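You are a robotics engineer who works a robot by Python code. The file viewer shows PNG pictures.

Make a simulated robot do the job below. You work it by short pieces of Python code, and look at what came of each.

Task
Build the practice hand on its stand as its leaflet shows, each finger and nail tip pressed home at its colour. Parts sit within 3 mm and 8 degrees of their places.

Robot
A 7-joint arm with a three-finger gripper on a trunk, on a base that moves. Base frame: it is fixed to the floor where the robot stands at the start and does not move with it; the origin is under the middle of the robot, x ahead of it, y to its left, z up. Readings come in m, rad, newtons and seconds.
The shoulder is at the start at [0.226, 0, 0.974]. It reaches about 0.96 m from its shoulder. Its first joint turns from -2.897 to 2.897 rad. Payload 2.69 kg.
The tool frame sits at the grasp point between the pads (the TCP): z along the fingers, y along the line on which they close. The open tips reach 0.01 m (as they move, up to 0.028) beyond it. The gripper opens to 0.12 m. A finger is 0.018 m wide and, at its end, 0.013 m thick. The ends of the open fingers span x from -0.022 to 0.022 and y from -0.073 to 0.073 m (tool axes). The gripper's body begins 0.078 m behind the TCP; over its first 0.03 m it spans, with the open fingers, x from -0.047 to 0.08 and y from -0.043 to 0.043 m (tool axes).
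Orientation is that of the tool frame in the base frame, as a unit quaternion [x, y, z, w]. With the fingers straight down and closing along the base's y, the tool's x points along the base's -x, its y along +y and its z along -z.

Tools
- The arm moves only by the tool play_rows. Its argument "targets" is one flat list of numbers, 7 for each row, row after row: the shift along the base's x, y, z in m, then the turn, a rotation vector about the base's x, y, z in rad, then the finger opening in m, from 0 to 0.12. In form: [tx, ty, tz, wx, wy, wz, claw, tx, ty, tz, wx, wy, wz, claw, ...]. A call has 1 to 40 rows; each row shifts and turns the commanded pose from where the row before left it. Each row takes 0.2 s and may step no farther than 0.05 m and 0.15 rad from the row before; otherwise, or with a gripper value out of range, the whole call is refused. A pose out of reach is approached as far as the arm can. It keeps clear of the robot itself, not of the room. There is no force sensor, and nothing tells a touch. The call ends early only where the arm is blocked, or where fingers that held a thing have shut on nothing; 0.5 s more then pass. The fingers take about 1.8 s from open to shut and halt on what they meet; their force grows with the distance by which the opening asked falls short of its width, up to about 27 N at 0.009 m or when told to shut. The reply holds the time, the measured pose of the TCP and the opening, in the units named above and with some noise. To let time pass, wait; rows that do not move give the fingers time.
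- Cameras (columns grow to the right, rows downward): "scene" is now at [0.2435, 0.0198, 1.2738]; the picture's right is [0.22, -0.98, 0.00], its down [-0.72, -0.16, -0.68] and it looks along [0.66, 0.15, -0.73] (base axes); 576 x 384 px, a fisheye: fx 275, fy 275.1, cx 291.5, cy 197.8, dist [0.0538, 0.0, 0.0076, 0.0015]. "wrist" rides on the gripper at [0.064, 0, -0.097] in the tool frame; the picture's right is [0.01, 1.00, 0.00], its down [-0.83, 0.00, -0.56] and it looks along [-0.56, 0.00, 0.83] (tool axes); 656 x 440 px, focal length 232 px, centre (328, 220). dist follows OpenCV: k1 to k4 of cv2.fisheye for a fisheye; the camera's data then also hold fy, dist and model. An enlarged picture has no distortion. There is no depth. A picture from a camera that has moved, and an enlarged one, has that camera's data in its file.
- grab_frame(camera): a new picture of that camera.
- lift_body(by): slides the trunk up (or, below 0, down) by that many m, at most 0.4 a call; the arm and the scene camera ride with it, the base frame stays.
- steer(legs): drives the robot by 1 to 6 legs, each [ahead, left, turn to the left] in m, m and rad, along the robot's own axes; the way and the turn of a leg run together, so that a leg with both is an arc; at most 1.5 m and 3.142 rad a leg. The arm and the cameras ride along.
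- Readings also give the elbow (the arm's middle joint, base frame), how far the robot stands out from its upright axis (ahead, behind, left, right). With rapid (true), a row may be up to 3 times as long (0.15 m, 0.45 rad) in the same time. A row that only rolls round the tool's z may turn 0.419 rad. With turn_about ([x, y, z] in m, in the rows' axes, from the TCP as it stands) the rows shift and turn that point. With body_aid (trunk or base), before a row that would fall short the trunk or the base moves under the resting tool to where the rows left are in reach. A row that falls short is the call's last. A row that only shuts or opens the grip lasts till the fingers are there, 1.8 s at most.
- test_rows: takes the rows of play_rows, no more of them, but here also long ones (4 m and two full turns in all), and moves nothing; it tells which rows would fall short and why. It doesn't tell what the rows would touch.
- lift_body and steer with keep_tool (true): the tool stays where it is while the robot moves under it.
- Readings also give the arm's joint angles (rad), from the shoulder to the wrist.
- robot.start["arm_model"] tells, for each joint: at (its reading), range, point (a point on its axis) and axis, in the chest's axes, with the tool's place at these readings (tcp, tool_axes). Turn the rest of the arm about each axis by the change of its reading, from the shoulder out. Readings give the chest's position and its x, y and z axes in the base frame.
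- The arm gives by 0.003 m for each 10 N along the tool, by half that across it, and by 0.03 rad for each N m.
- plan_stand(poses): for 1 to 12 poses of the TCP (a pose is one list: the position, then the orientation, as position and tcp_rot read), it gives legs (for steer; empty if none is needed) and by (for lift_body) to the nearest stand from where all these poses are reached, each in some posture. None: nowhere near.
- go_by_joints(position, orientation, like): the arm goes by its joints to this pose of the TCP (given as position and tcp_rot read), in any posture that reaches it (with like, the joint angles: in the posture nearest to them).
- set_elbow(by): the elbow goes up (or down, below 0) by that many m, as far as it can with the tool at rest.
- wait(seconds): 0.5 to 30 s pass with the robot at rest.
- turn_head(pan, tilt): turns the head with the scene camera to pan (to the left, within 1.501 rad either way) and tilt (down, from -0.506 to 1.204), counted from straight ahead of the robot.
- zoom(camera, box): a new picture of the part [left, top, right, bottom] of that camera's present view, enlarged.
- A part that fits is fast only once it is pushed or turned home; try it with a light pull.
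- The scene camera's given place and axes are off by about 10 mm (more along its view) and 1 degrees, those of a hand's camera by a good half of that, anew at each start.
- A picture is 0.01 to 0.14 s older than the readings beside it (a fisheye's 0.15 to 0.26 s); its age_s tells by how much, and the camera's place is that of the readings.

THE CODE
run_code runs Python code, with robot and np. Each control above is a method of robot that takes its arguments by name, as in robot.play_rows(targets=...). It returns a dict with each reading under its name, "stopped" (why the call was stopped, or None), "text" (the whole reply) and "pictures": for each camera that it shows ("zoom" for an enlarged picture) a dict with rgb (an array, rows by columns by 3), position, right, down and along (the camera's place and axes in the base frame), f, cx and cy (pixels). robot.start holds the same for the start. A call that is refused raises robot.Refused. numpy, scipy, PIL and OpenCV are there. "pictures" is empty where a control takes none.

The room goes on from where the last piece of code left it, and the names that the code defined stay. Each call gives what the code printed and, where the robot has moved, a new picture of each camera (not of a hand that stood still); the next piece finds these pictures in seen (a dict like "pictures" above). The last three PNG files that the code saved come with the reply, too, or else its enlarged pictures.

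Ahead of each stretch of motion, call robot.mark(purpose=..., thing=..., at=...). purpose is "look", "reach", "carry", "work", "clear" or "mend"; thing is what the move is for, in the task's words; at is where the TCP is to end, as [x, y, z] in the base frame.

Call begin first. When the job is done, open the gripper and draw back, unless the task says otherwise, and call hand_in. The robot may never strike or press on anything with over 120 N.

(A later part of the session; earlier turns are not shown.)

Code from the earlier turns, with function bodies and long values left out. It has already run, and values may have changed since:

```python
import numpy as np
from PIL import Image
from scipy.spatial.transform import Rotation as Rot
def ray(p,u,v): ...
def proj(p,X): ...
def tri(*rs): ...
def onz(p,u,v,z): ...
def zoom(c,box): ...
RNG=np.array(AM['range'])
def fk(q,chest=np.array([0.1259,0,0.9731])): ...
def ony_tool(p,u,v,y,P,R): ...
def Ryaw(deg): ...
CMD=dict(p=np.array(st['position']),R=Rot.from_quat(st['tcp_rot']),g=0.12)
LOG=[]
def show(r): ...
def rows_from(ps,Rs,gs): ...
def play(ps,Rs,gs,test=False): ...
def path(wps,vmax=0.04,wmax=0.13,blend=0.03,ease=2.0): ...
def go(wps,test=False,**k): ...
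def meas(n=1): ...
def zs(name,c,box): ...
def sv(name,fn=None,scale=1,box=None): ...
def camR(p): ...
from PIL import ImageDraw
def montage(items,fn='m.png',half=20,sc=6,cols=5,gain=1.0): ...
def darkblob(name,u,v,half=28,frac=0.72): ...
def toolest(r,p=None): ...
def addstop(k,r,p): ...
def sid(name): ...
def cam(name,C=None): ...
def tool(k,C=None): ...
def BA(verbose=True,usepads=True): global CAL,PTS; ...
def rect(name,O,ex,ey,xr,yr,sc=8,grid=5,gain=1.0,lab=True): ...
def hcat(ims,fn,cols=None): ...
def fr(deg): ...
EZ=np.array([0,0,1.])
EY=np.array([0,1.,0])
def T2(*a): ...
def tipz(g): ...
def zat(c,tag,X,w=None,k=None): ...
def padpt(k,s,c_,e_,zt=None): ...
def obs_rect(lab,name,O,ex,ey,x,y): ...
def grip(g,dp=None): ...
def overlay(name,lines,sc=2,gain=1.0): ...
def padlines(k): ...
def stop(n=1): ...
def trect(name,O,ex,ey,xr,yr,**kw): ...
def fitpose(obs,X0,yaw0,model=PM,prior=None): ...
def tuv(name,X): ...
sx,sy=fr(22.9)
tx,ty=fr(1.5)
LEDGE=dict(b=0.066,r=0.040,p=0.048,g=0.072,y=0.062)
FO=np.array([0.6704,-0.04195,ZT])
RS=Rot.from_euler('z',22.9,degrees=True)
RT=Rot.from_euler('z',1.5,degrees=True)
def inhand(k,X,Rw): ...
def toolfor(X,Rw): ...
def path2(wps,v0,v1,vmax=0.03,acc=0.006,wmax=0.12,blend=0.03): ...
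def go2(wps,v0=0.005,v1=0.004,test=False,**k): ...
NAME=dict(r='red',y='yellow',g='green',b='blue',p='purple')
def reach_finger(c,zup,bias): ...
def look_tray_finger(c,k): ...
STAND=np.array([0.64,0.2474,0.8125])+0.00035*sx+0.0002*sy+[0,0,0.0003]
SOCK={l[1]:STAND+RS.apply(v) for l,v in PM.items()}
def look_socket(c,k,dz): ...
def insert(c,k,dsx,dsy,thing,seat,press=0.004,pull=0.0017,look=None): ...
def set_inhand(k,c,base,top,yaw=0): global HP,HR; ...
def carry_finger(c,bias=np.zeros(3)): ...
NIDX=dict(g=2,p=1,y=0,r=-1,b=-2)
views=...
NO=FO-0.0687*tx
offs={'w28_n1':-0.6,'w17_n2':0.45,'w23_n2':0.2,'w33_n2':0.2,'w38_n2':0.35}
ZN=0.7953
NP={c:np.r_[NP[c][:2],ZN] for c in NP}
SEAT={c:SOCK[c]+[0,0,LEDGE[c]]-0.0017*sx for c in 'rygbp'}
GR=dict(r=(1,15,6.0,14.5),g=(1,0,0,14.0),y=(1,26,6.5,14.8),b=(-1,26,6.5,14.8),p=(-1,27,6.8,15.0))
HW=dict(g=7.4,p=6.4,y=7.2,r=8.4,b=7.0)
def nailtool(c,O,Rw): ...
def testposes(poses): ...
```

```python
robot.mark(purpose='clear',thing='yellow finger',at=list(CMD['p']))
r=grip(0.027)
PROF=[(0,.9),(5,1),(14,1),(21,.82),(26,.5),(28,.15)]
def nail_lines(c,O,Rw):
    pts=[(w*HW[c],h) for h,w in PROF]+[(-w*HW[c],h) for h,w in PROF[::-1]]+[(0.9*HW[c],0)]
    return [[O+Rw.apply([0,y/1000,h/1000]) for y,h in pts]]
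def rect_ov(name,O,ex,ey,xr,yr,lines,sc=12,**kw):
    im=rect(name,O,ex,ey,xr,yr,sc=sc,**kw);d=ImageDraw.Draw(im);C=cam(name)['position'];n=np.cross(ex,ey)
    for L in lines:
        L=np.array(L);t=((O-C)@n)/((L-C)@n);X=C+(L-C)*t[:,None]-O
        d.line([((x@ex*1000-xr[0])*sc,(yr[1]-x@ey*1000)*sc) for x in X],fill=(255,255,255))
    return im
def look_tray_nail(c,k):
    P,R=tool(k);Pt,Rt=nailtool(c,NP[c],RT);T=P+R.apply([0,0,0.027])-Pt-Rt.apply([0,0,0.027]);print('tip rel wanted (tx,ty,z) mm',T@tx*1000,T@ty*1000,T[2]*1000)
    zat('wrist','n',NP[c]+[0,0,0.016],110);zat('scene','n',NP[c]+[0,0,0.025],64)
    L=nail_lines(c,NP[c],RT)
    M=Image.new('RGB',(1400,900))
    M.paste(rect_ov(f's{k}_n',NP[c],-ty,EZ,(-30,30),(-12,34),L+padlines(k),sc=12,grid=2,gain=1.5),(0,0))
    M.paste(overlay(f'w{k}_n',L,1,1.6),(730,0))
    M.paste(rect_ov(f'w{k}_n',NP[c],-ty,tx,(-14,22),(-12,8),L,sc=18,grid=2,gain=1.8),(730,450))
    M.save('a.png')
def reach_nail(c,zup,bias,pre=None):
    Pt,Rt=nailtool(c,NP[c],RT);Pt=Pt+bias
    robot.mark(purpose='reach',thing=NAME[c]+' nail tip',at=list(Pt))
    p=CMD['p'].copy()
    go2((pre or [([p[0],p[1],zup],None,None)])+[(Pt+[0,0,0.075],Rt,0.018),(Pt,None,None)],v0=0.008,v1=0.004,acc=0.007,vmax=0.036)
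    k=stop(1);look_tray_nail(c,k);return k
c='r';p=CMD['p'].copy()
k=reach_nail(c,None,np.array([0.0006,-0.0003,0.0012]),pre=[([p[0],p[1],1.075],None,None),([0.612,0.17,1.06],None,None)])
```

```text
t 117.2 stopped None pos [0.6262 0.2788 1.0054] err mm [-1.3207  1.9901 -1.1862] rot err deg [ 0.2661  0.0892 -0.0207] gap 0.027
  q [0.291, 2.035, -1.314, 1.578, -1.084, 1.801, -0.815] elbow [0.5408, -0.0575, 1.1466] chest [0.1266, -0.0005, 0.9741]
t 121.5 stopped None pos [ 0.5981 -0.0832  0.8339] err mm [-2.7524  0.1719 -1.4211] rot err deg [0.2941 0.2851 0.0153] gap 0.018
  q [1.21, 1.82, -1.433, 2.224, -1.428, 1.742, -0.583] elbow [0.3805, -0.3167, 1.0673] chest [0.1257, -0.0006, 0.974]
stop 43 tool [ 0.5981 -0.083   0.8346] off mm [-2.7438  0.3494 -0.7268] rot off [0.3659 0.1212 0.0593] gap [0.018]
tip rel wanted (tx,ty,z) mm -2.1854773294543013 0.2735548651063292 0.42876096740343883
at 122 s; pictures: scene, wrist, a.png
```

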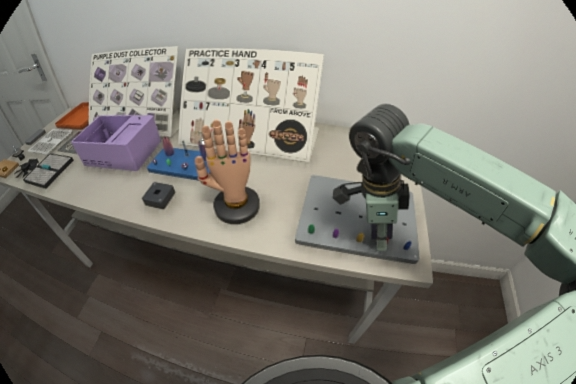

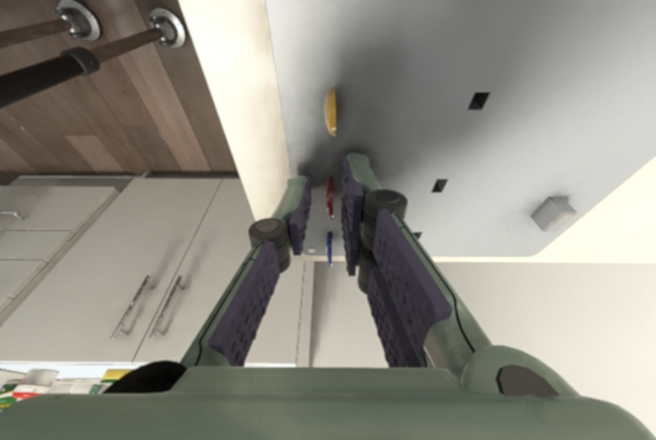

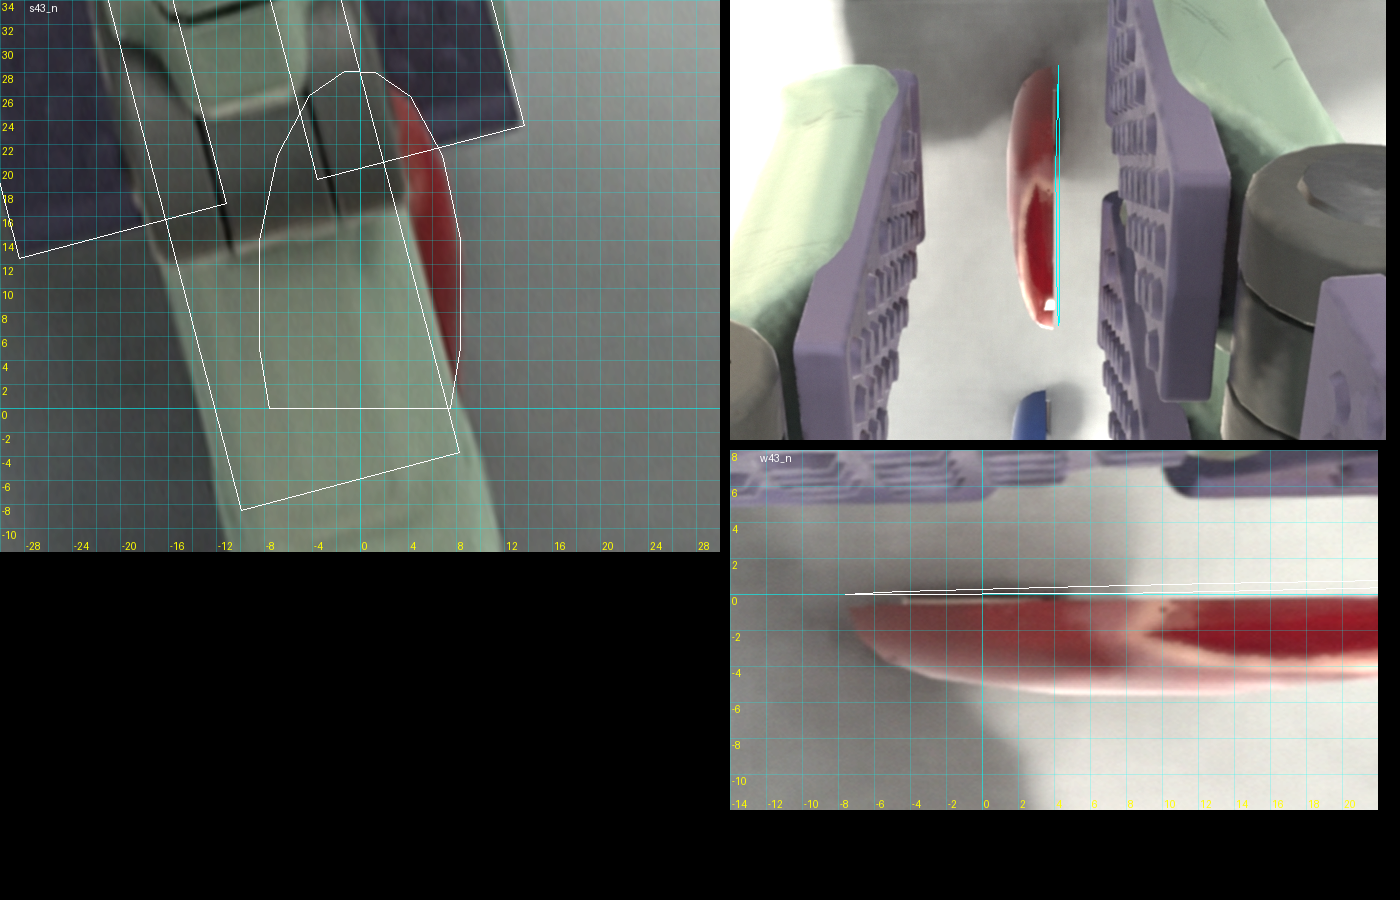

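```python
def grip_nail(d):
    p=CMD['p']+(d[0]*tx+d[1]*ty+d[2]*EZ)/1000
    return play([p,p],[CMD['R']]*2,[0.014,0.0])
r=grip_nail((1.8,-0.2,1.0))
k=stop(1);look_tray_nail(c,k)
zat('scene','hand',STAND+[0,0.01,0.15],80);sv(f's{k}_hand')
```

```text
t 122.9 stopped None pos [ 0.6007 -0.0839  0.8348] err mm [-1.957  -0.3753 -1.5211] rot err deg [-0.0336 -0.0299  0.1384] gap 0.0043
  q [1.204, 1.826, -1.435, 2.218, -1.431, 1.745, -0.583] elbow [0.383, -0.3129, 1.0712] chest [0.1256, -0.0006, 0.974]
stop 44 tool [ 0.6008 -0.0837  0.8351] off mm [-1.835  -0.1887 -1.2146] rot off [-0.1234 -0.0288  0.0972] gap [0.0043]
tip rel wanted (tx,ty,z) mm 0.5761491941993035 -0.7126274200674749 1.0005620885232027
at 123 s; pictures: scene, wrist, a.png, s44_hand.png
```

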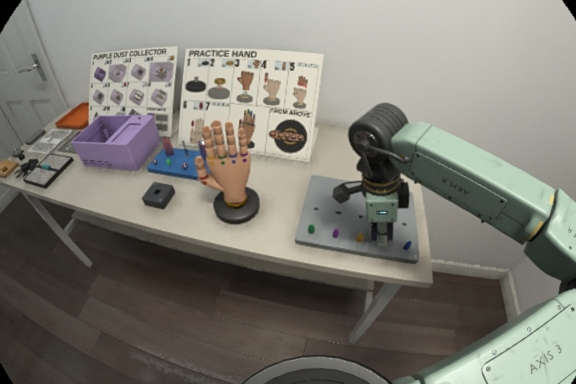

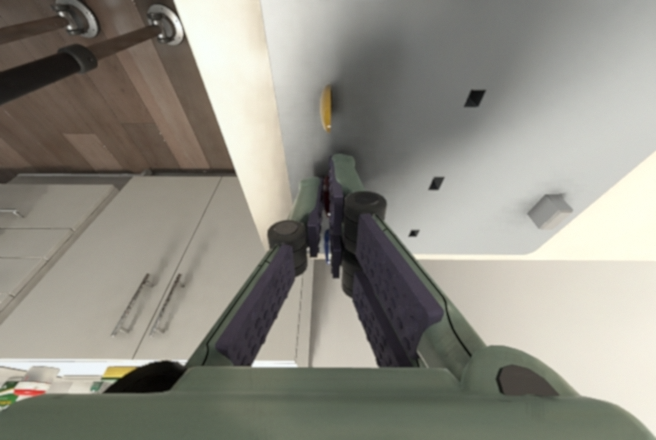

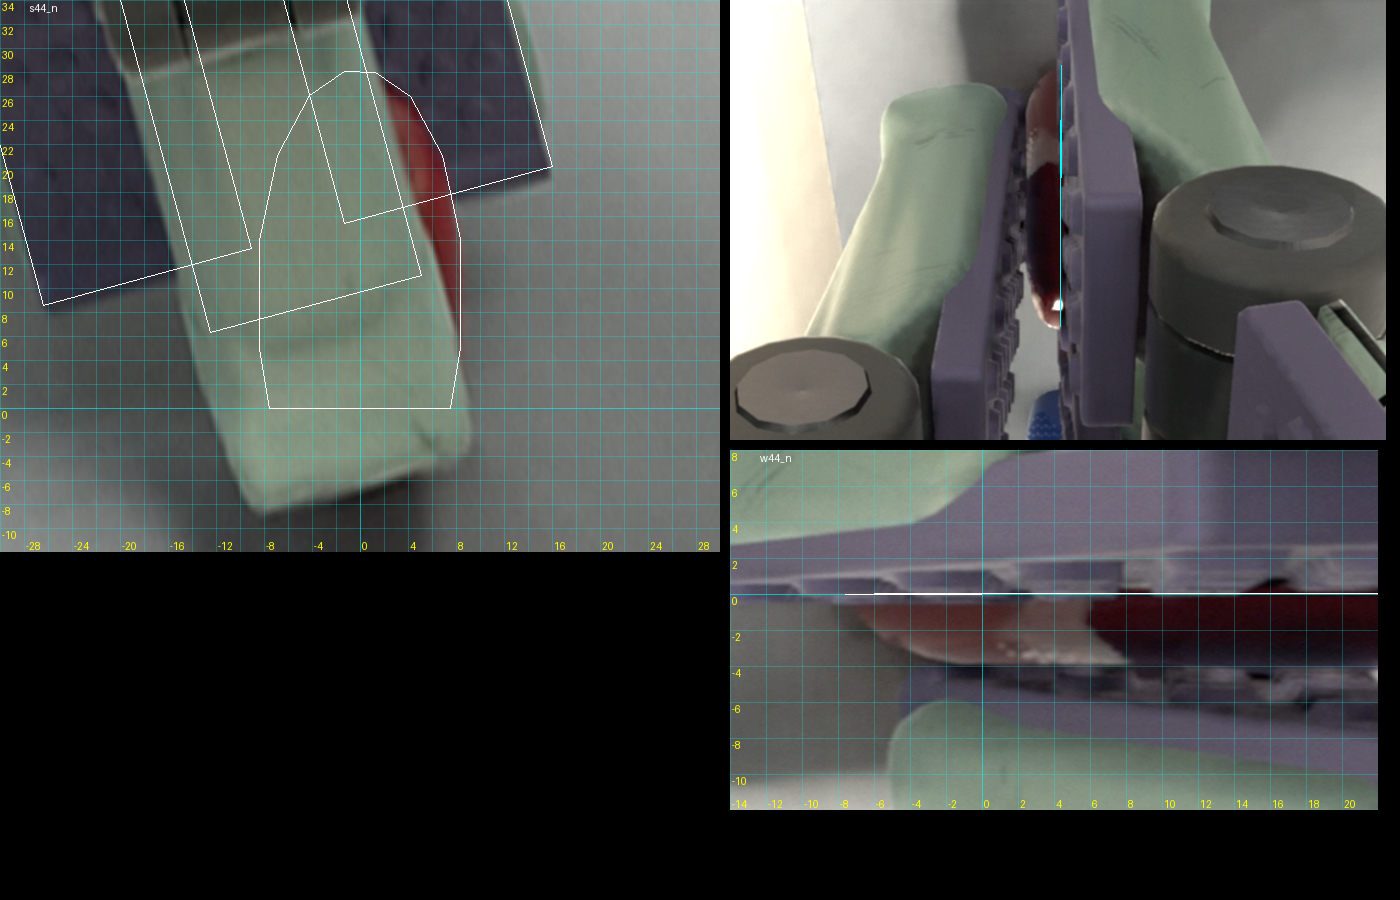

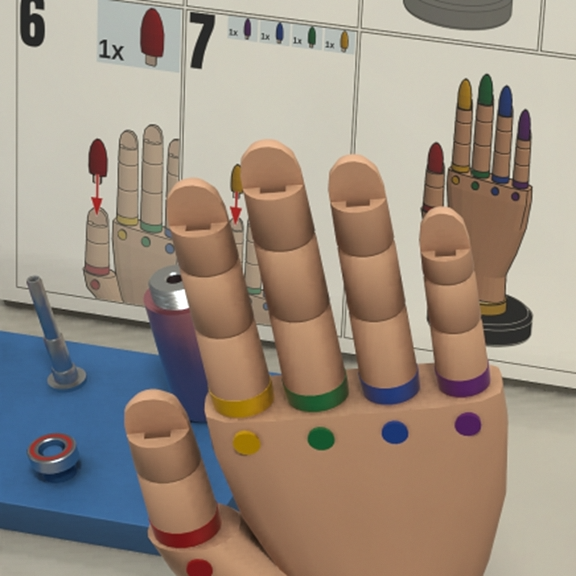

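```python
HP,HR=inhand(k,NP[c],RT);print(HP*1000)
Pt,Rt=toolfor(SEAT[c],RS)
robot.mark(purpose='carry',thing='red nail tip',at=list(Pt))
r=go2([(CMD['p']+[0,0,0.03],None,None)],v0=0.004,v1=0.008,acc=0.004)
k=stop(1)
def look_held(c,k):
    P,R=tool(k);O=P+R.apply(HP);Rw=R*HR
    zat('wrist','n',O+[0,0,0.012],110);zat('scene','n',O+[0,0,0.02],64)
    L=nail_lines(c,O,Rw)
    hcat([rect_ov(f's{k}_n',O,-Rw.apply(EY),EZ,(-26,26),(-18,32),L+padlines(k),sc=12,grid=2,gain=1.5),overlay(f'w{k}_n',L,1,1.6)],'a.png')
look_held(c,k)
hcat([rect('s44_hand',SOCK[j]+[0,0,LEDGE[j]]-0.0015*sx,-sy,EZ,(-11,11),(-8,18),sc=12,grid=2) for j in 'rygbp'],'b.png')
```

```text
[-1.2712  1.9092 41.5792]
t 124.5 stopped None pos [ 0.603  -0.0815  0.8631] err mm [ 0.343   2.0247 -3.2211] rot err deg [-0.0336 -0.0299  0.1384] gap 0.0043
  q [1.206, 1.859, -1.374, 2.19, -1.372, 1.778, -0.6] elbow [0.3805, -0.3053, 1.0812] chest [0.1256, -0.0006, 0.974]
stop 45 tool [ 0.6023 -0.082   0.8635] off mm [-0.3117  1.5688 -2.7981] rot off [-0.1409 -0.0698  0.0779] gap [0.0043]
at 125 s; pictures: scene, wrist, a.png, b.png
```

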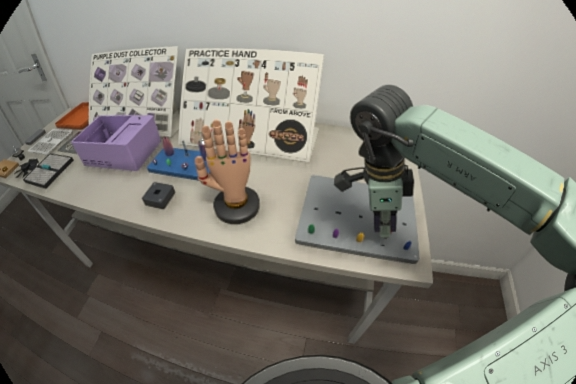

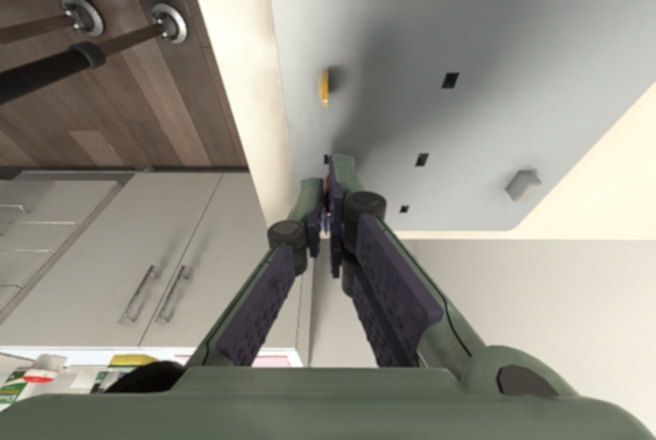

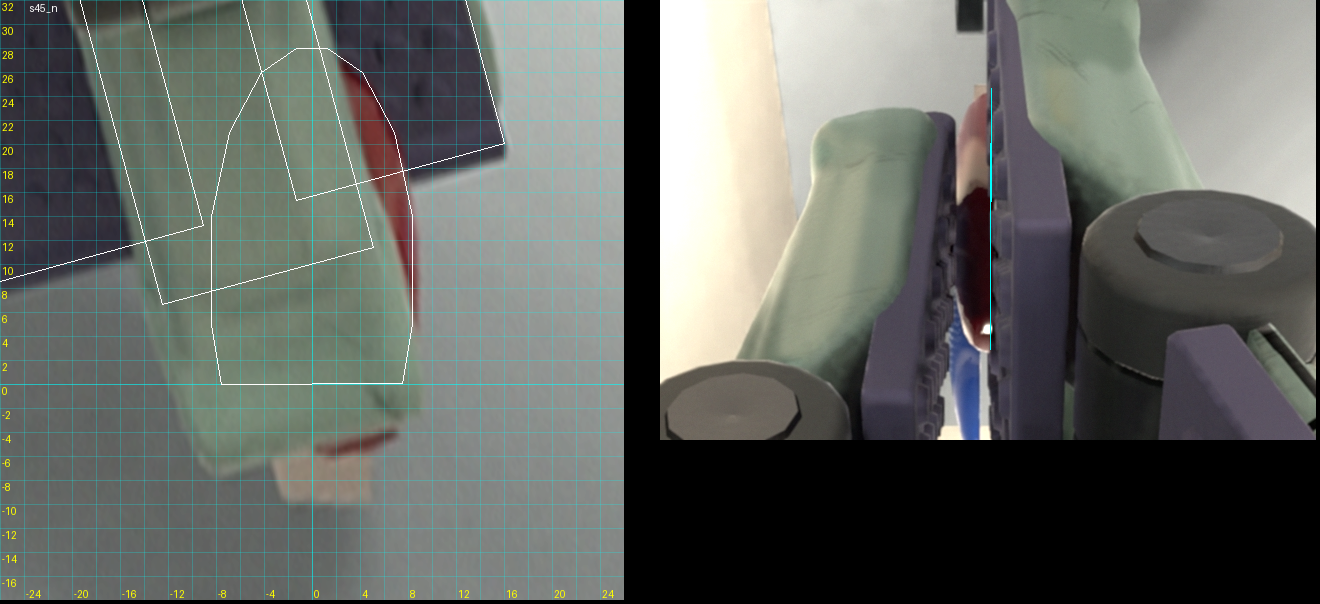

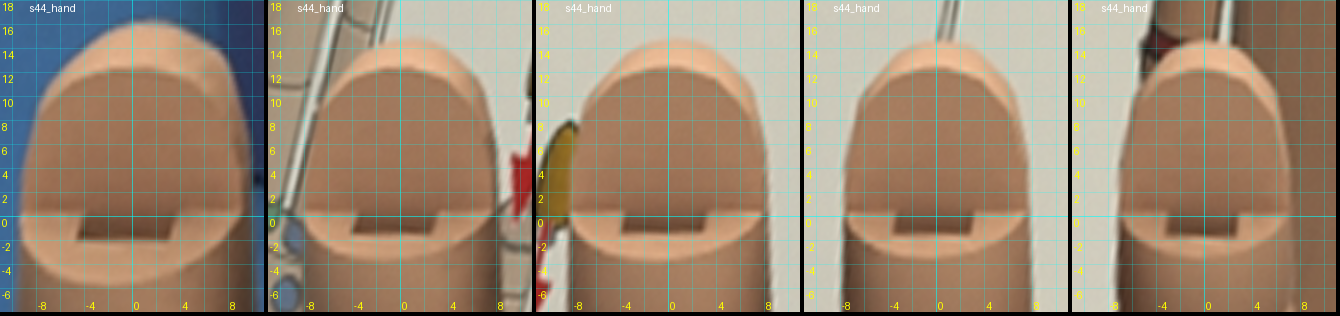

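```python
def tab_lines(c,O,Rw):
    w=dict(r=3.65,g=3.3,y=3.2,b=3.1,p=2.75)[c]
    return [[O+Rw.apply(np.array([-2.6,y,h])/1000) for y,h in [(w,0),(w,-6),(-w,-6),(-w,0)]]]
def look_seat(c,k):
    P,R=tool(k);O=P+R.apply(HP);Rw=R*HR;B=O-SEAT[c];print('nail rel seat (sx,sy,z) mm',B@sx*1000,B@sy*1000,B[2]*1000,'rot',np.degrees((RS.inv()*Rw).as_rotvec()))
    zat('wrist','n',O+[0,0,0.005],110);zat('scene','f',SEAT[c]+[0,0,0.02],64);zat('wrist','w',O+[0,0,0.005],300)
    L=nail_lines(c,O,Rw)+tab_lines(c,O,Rw)
    M=Image.new('RGB',(1400,900))
    M.paste(rect_ov(f's{k}_f',SEAT[c],-sy,EZ,(-26,26),(-10,44),L+padlines(k),sc=14,grid=2,gain=1.3),(0,0))
    M.paste(overlay(f'w{k}_n',L[:1],1,1.4),(735,0))
    M.paste(rect_ov(f'w{k}_n',SEAT[c],-sy,sx,(-20,16),(-12,10),[],sc=18,grid=2,gain=1.4),(735,450))
    M.save('a.png')
Pt,Rt=toolfor(SEAT[c],RS);Pb=Pt+np.array([0.0008,0,0.0008])
r=go2([(CMD['p']+[0,0.03,0.06],None,None),(Pb-0.06*sx-0.05*sy+[0,0,0.03],Rt,None),(Pb-0.035*sx+0.012*sy+[0,0,0.03],None,None),(Pb-0.004*sx+0.002*sy+[0,0,0.02],None,None),(Pb-0.0025*sx+[0,0,0.0095],None,None)],v0=0.006,v1=0.003,acc=0.004,vmax=0.027)
k=stop(1);look_seat(c,k)
```

```text
t 130.1 stopped None pos [0.6064 0.3129 0.9736] err mm [-0.9367  1.1797 -1.3065] rot err deg [ 0.2081  0.377  -0.249 ] gap 0.0043
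  q [0.07, 2.07, -1.47, 1.56, -1.178, 1.901, -0.452] elbow [0.5423, 0.0135, 1.149] chest [0.1255, -0.0, 0.9736]
stop 46 tool [0.6064 0.3126 0.9739] off mm [-0.9236  0.8605 -0.9998] rot off [ 0.1792  0.3146 -0.3863] gap [0.0043]
nail rel seat (sx,sy,z) mm -2.5127650863034026 1.028341389992757 9.233066282889556 rot [ 0.2875  0.22   -0.3863]
at 131 s; pictures: scene, wrist, a.png
```

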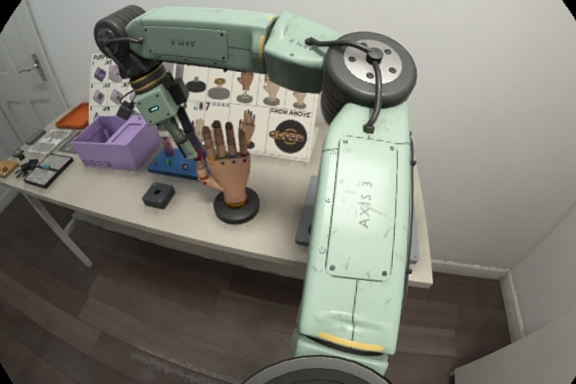

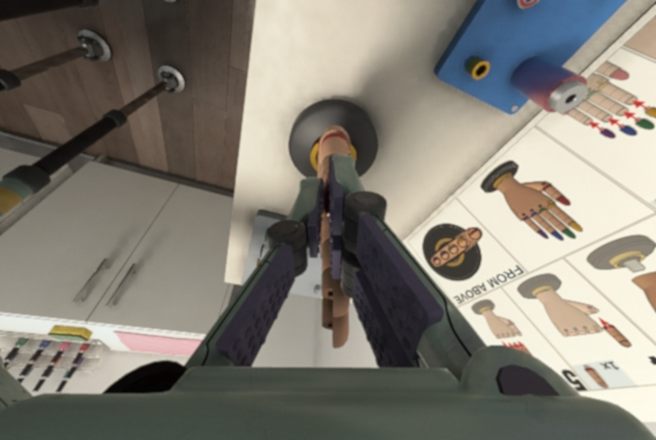

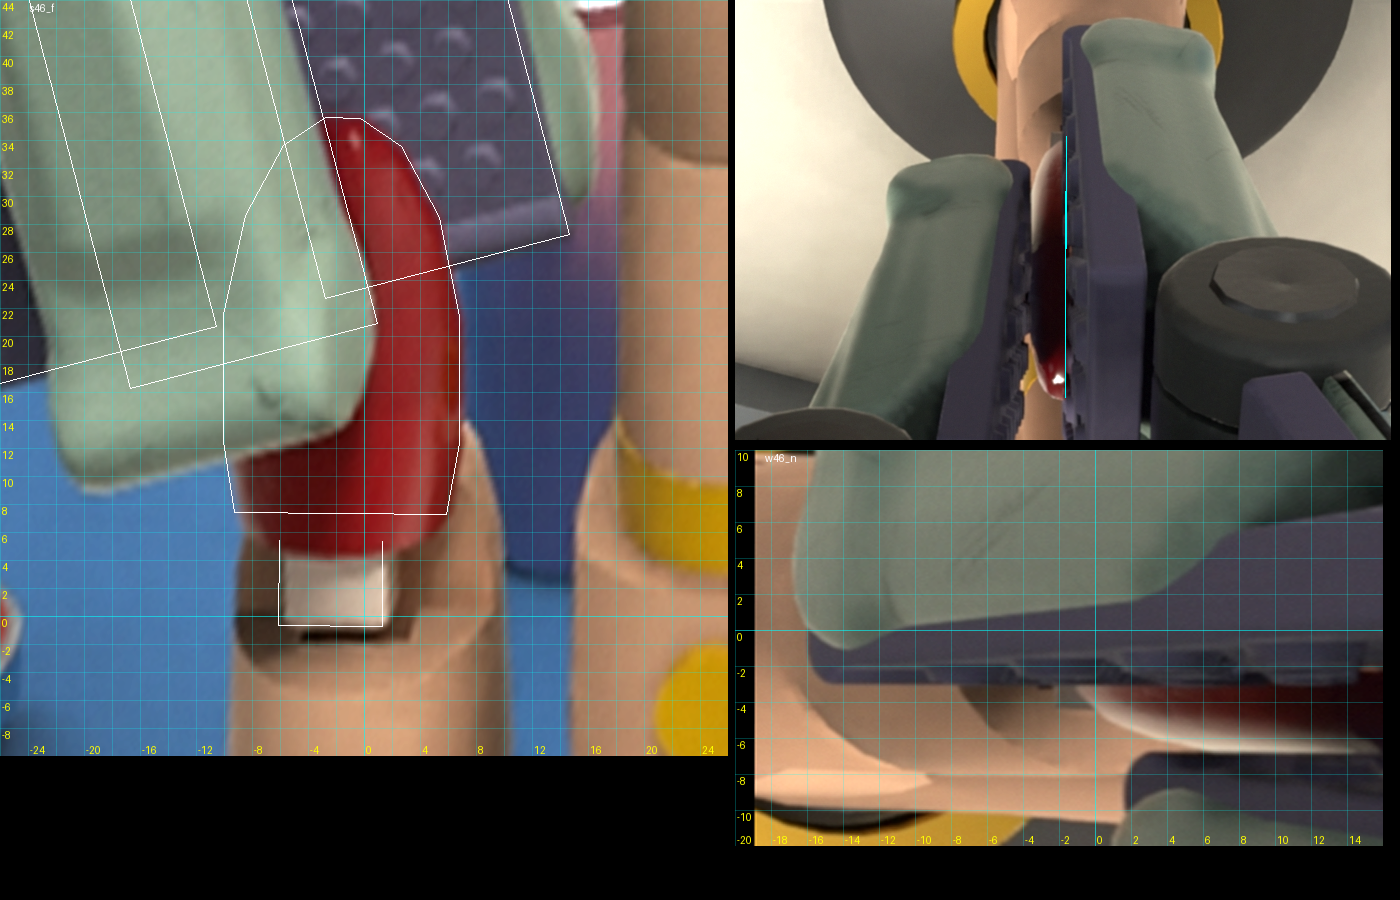

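```python
HP[1]=0.0025
r=go([(CMD['p']+0.0017*sx-0.0013*sy-[0,0,0.002],None,None)],vmax=0.002,ease=0.5)
k=stop(1);look_seat(c,k)
```

```text
t 131.3 stopped None pos [0.6086 0.3125 0.9719] err mm [-0.8085  1.3157 -1.0065] rot err deg [ 0.1805  0.5137 -0.4275] gap 0.0041
  q [0.07, 2.068, -1.473, 1.557, -1.18, 1.901, -0.456] elbow [0.5417, 0.0137, 1.1497] chest [0.1254, -0.0001, 0.9737]
stop 47 tool [0.6082 0.3124 0.9721] off mm [-1.2431  1.2056 -0.7839] rot off [ 0.0731  0.4224 -0.3412] gap [0.0041]
nail rel seat (sx,sy,z) mm -0.4704791800710494 0.13101647970631894 7.452833100634493 rot [ 0.2317  0.3607 -0.3412]
at 132 s; pictures: scene, wrist, a.png
```

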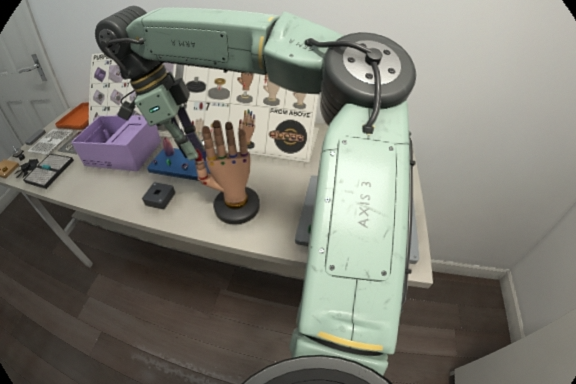

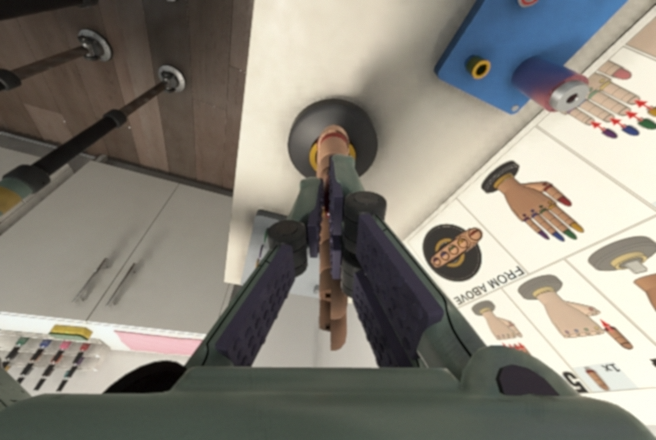

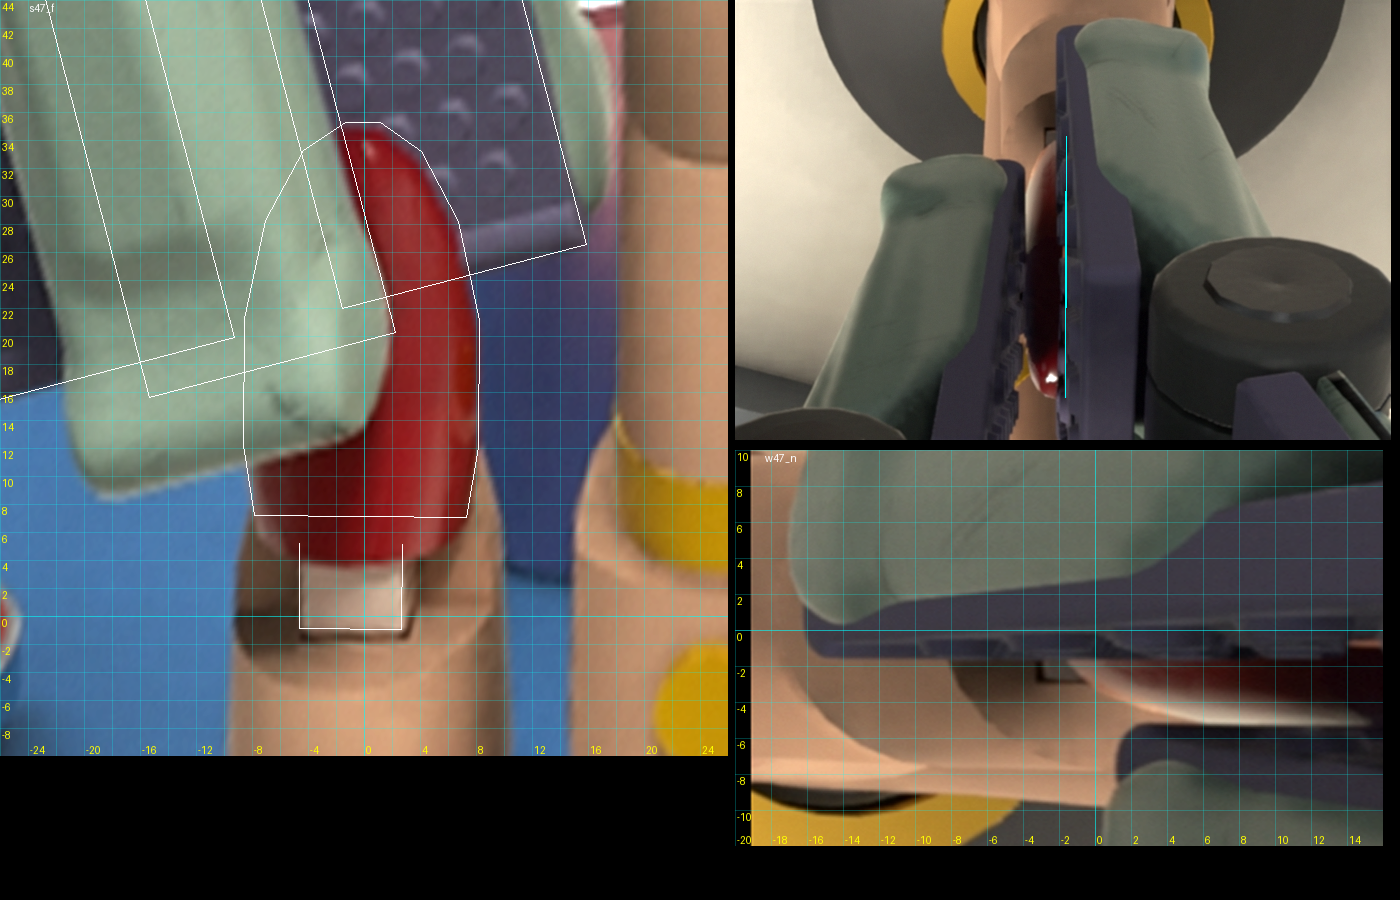

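```python
k=insert(c,k,0.0,-0.3,'red nail tip',SEAT[c],press=0.0036,pull=0.0015);look_seat(c,k)
```

```text
t 133.1 stopped None pos [0.6076 0.3129 0.965 ] err mm [-1.9253  1.9921  3.1464] rot err deg [ 0.1818  0.104  -0.3773] gap 0.0041
  q [0.072, 2.059, -1.48, 1.573, -1.192, 1.888, -0.445] elbow [0.5427, 0.0142, 1.1496] chest [0.125, -0.0003, 0.9739]
stop 48 tool [0.6077 0.3122 0.9656] off mm [-1.8416  1.3396  3.7395] rot off [ 0.0239 -0.1124  0.1445] gap [0.0041]
pressed: height over seat mm 0.9965830873475134
t 134.3 stopped None pos [0.6079 0.3127 0.9653] err mm [-1.6253  1.7921 -2.577 ] rot err deg [0.3457 0.0496 0.2148] gap 0.0041
  q [0.077, 2.061, -1.475, 1.576, -1.19, 1.887, -0.454] elbow [0.5458, 0.0101, 1.148] chest [0.1252, -0.0006, 0.9735]
stop 49 tool [0.6078 0.3118 0.9654] off mm [-1.7553  0.9224 -2.4408] rot off [0.3122 0.1913 0.1903] gap [0.0041]
pulled: height over seat mm 0.7521818560086713
nail rel seat (sx,sy,z) mm -0.7287340381976638 -0.11739311492190446 0.7521818560086713 rot [0.362  0.0548 0.1903]
at 135 s; pictures: scene, wrist, b.png, a.png
```

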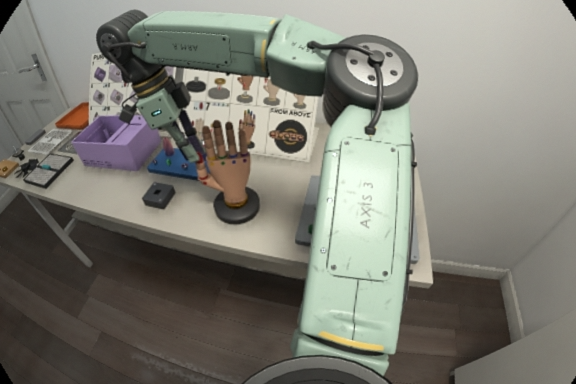

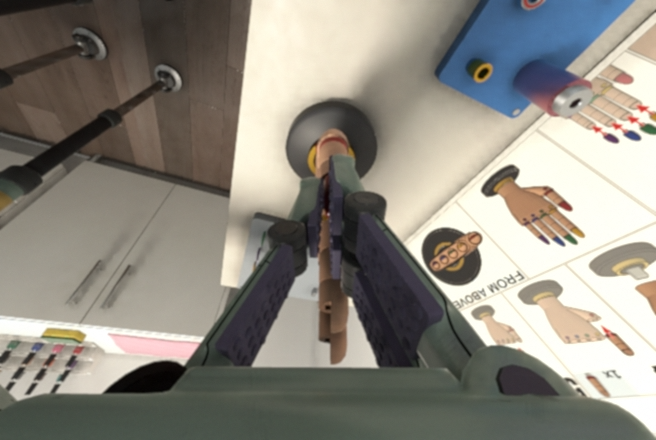

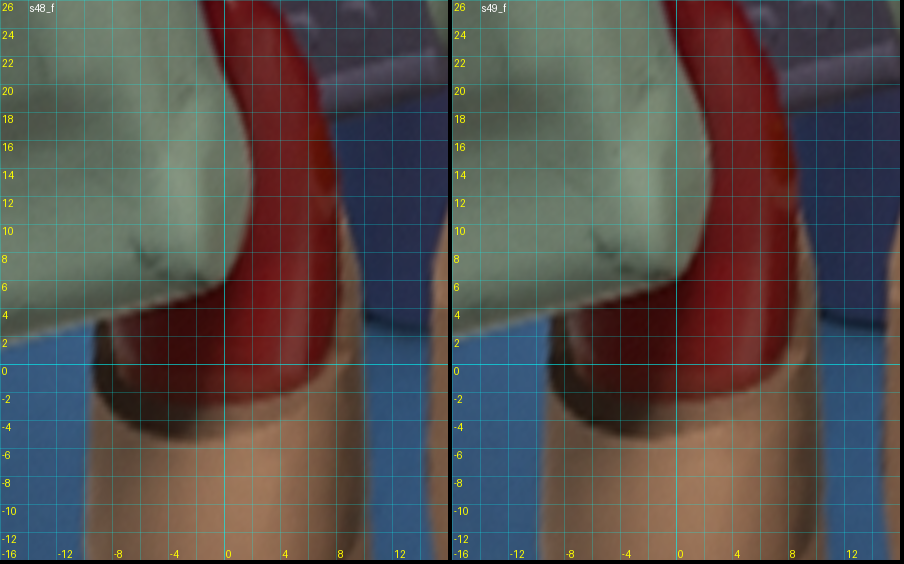

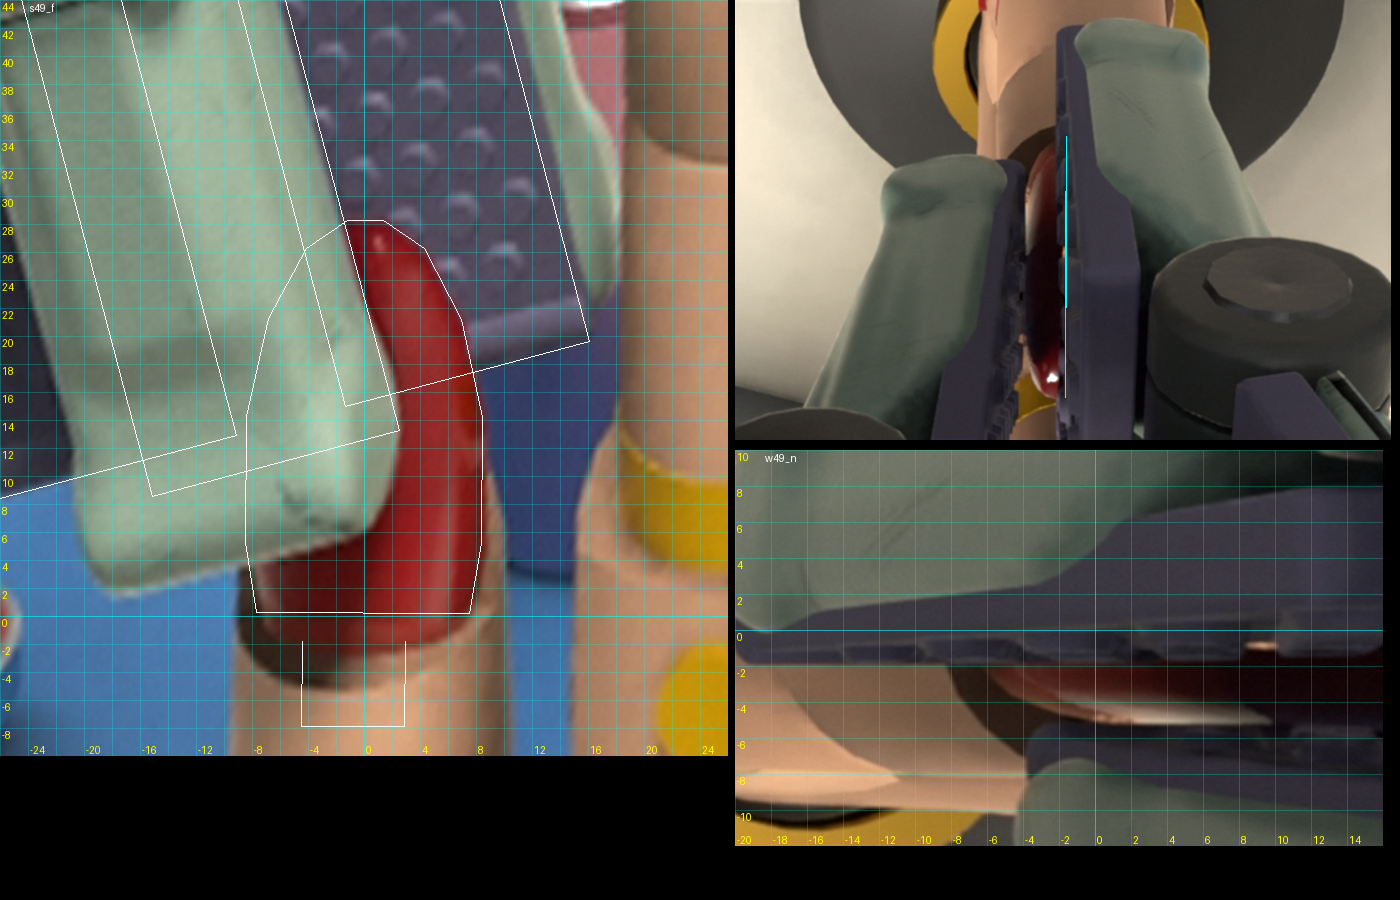

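```python
GR.update(y=(1,20,6.0,14.8),g=(-1,13,0,14.5))
for j in 'ygbp':
    A=nailtool(j,NP[j],RT);B=nailtool(j,SEAT[j],RS);print(j,A[0],B[0])
    testposes([(CMD['p']+[0,0,0.03]-0.05*sx,CMD['R']),(A[0]+[0,0,0.06],A[1]),A,(A[0]+[0,0,0.06],A[1]),(B[0]-0.05*sx-0.03*sy+[0,0,0.02],B[1]),(B[0]-0.004*sx+[0,0,0.02],B[1]),B,(B[0]+[0,0,0.025],B[1]),(B[0]-0.05*sx+[0,0,0.025],B[1])])
```

```text
y [ 0.5988 -0.029   0.8332] [0.6178 0.2901 1.0327]
would fall short: row 5, 6, 7, 8, 9 (row 5: joint 2, 6 at its end (1 is at the shoulder); short by 0.047 m and 0.052 rad; another posture of the arm reaches the last pose; with body_aid the robot looks for a place from which the rows are in reach)
g [0.5967 0.0541 0.8359] [0.6344 0.2507 1.0454]
every row is in reach
b [ 0.6024 -0.1654  0.8313] [0.6475 0.2198 1.0348]
every row is in reach
p [ 0.5983 -0.01    0.8311] [0.6563 0.1989 1.0166]
every row is in reach
at 135 s; pictures: scene, wrist
```

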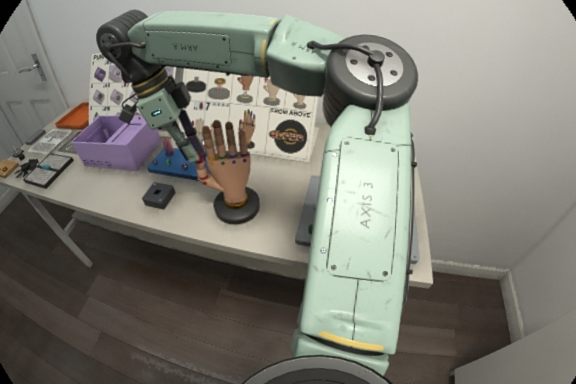

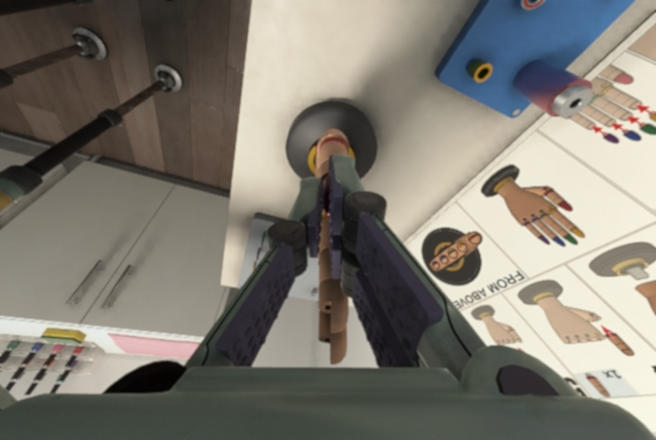

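```python
from scipy.optimize import minimize
def ikmargin(P_,R_,dz):
    qi=np.array(LOG[-1][1]['joint angles']);ch=np.array([0.1259,0,0.974+dz])
    def eq(x):
        p,Rm,_=fk(x[:7],ch);return np.r_[(p-P_)*5,(Rot.from_matrix(Rm)*R_.inv()).as_rotvec()]
    s=minimize(lambda x:-x[7],np.r_[qi,0],constraints=[dict(type='eq',fun=eq),dict(type='ineq',fun=lambda x:np.r_[RNG[:,1]-x[:7]-x[7],x[:7]-RNG[:,0]-x[7]])],method='SLSQP')
    return s.x
B=nailtool('y',SEAT['y'],RS);A=nailtool('y',NP['y'],RT)
for dz in [0,0.058]:
    for off in [np.zeros(3),np.array([0,0,0.02]),-0.05*sx-0.03*sy+[0,0,0.02]]: print(dz,ikmargin(B[0]+off,B[1],dz))
D=np.array([0,0,-0.058])
testposes([(p_+D,R_) for p_,R_ in [(CMD['p']+[0,0,0.058],CMD['R']),(A[0]+[0,0,0.06],A[1]),A,(A[0]+[0,0,0.06],A[1]),(B[0]-0.05*sx-0.03*sy+[0,0,0.02],B[1]),(B[0]-0.004*sx+[0,0,0.02],B[1]),B,(B[0]+[0,0,0.025],B[1]),(B[0]-0.05*sx+[0,0,0.025],B[1])]])
for j in 'gbp':
    A=nailtool(j,NP[j],RT);B=nailtool(j,SEAT[j],RS)
    testposes([(p_+D,R_) for p_,R_ in [(CMD['p']+[0,0,0.03]-0.05*sx,CMD['R']),(A[0]+[0,0,0.06],A[1]),A,(A[0]+[0,0,0.06],A[1]),(B[0]-0.05*sx-0.03*sy+[0,0,0.02],B[1]),(B[0]-0.004*sx+[0,0,0.02],B[1]),B]])
print(LOG[-1][1]['trunk travel left (down, up)'])
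```

```text
0 [ 0.0653  2.1764 -1.4708  1.458  -1.1569  2.0193 -0.556  -0.0122]
0 [ 0.0532  2.204  -1.4663  1.4112 -1.1448  2.0469 -0.5841 -0.0398]
0 [ 0.2352  2.2042 -1.322   1.631  -1.0771  2.0471 -0.4892 -0.04  ]
0.058 [ 0.0874  2.0981 -1.5025  1.5729 -1.2028  1.941  -0.4856  0.0661]
0.058 [ 0.0817  2.1248 -1.4888  1.5366 -1.1853  1.9677 -0.5082  0.0394]
0.058 [ 0.2477  2.1248 -1.3666  1.7515 -1.1283  1.9677 -0.4192  0.0394]
every row is in reach
every row is in reach
every row is in reach
every row is in reach
[-0.551, 0.062]
at 135 s; pictures: scene, wrist
```

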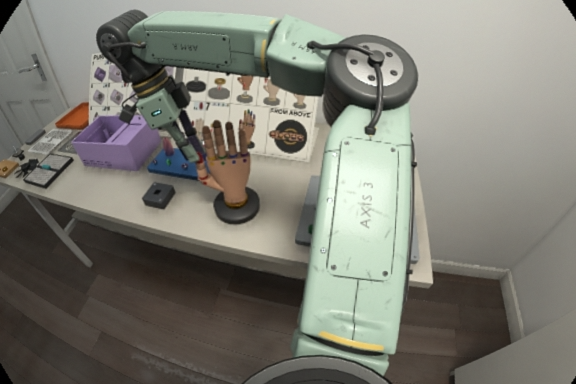

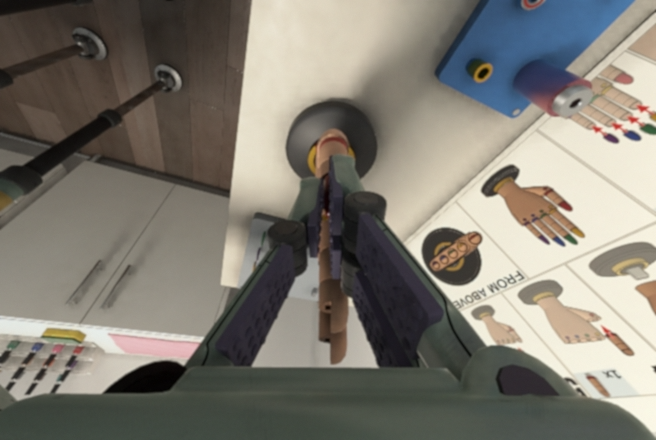

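```python
robot.mark(purpose='clear',thing='red nail tip',at=list(CMD['p']+[0,0,0.058]))
r=grip(0.018)
r=robot.lift_body(by=0.058);CMD['p']=CMD['p']+[0,0,0.058];LOG.append((dict(CMD),r));show(r)
assert not r['stopped'] and np.linalg.norm(np.array(r['position'])-CMD['p'])<0.006
c='y';p=CMD['p'].copy()
k=reach_nail(c,None,np.array([0.002,-0.0008,0.003]),pre=[(p-0.075*sx+0.005*sy,None,None)])
zat('scene','hand',STAND+[0,0.01,0.15],80);sv(f's{k}_hand')
```

```text
t 135.6 stopped None pos [0.6082 0.3117 0.9672] err mm [-1.3253  0.7921 -0.677 ] rot err deg [-0.0094  0.1304  0.1227] gap 0.018
  q [0.073, 2.063, -1.478, 1.571, -1.192, 1.894, -0.456] elbow [0.542, 0.0131, 1.1496] chest [0.1251, -0.0007, 0.9737]
t 136.9 stopped None pos [0.6081 0.3118 1.0244] err mm [-1.4253  0.8921 -1.477 ] rot err deg [-0.0094  0.1304  0.1227] gap 0.018
  q [0.073, 2.063, -1.48, 1.573, -1.19, 1.89, -0.456] elbow [0.5422, 0.0109, 1.2057] chest [0.1274, -0.0001, 1.0329]
t 140.8 stopped None pos [ 0.601  -0.0279  0.8336] err mm [ 0.163   1.9191 -2.6192] rot err deg [0.0331 0.2022 0.1108] gap 0.018
  q [0.981, 1.827, -1.628, 2.241, -1.522, 1.696, -0.36] elbow [0.4493, -0.2695, 1.1206] chest [0.1273, -0.0001, 1.0329]
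stop 50 tool [ 0.601  -0.0282  0.8345] off mm [ 0.1888  1.609  -1.7526] rot off [-0.0242  0.1144  0.064 ] gap [0.018]
tip rel wanted (tx,ty,z) mm 2.168657048454908 0.7420076732133558 1.2508805567370551
at 141 s; pictures: scene, wrist, a.png, s50_hand.png
```

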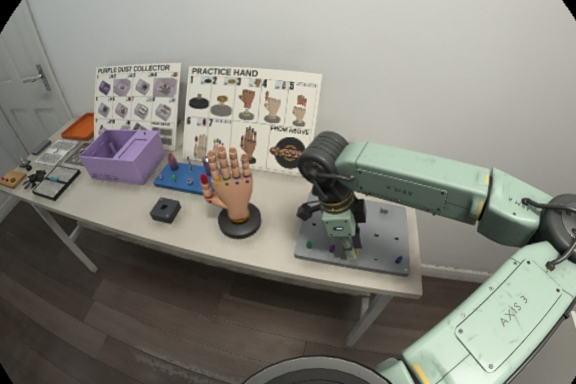

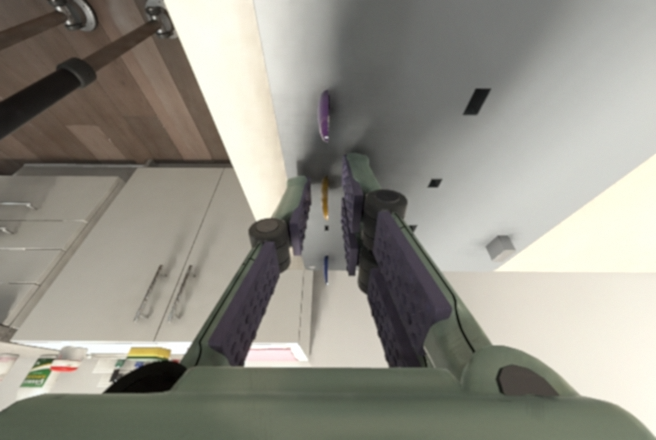

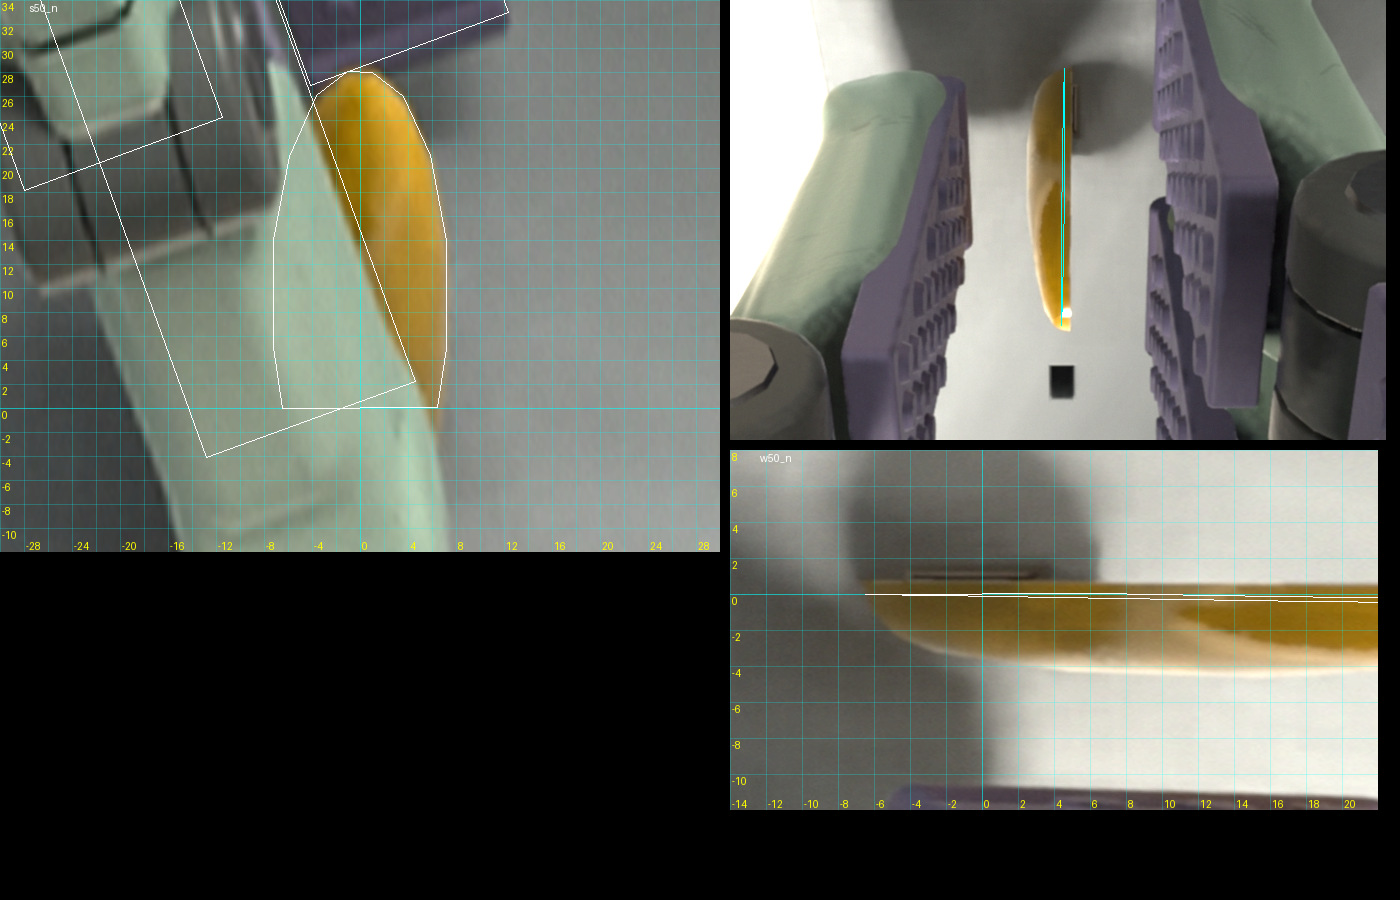

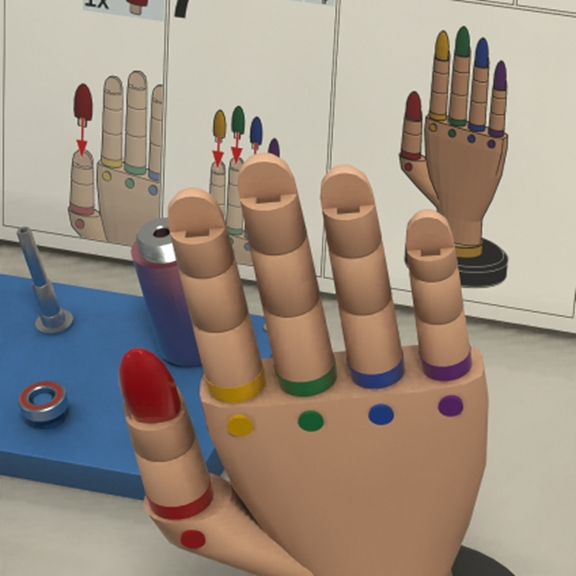

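```python
r=grip_nail((-1.4,-0.6,-0.6))
k=stop(1);look_tray_nail(c,k)
```

```text
t 142.2 stopped None pos [ 0.5981 -0.028   0.832 ] err mm [-1.3532  2.4555 -3.6192] rot err deg [0.049  0.0567 0.2176] gap 0.0044
  q [0.986, 1.827, -1.627, 2.248, -1.524, 1.695, -0.356] elbow [0.4466, -0.2716, 1.1216] chest [0.1273, -0.0001, 1.0329]
stop 51 tool [ 0.5987 -0.0286  0.8338] off mm [-0.7237  1.8699 -1.8314] rot off [0.0911 0.0569 0.0784] gap [0.0044]
tip rel wanted (tx,ty,z) mm -0.10767566862131427 0.4770722432125193 0.553726589910597
at 143 s; pictures: scene, wrist, a.png
```

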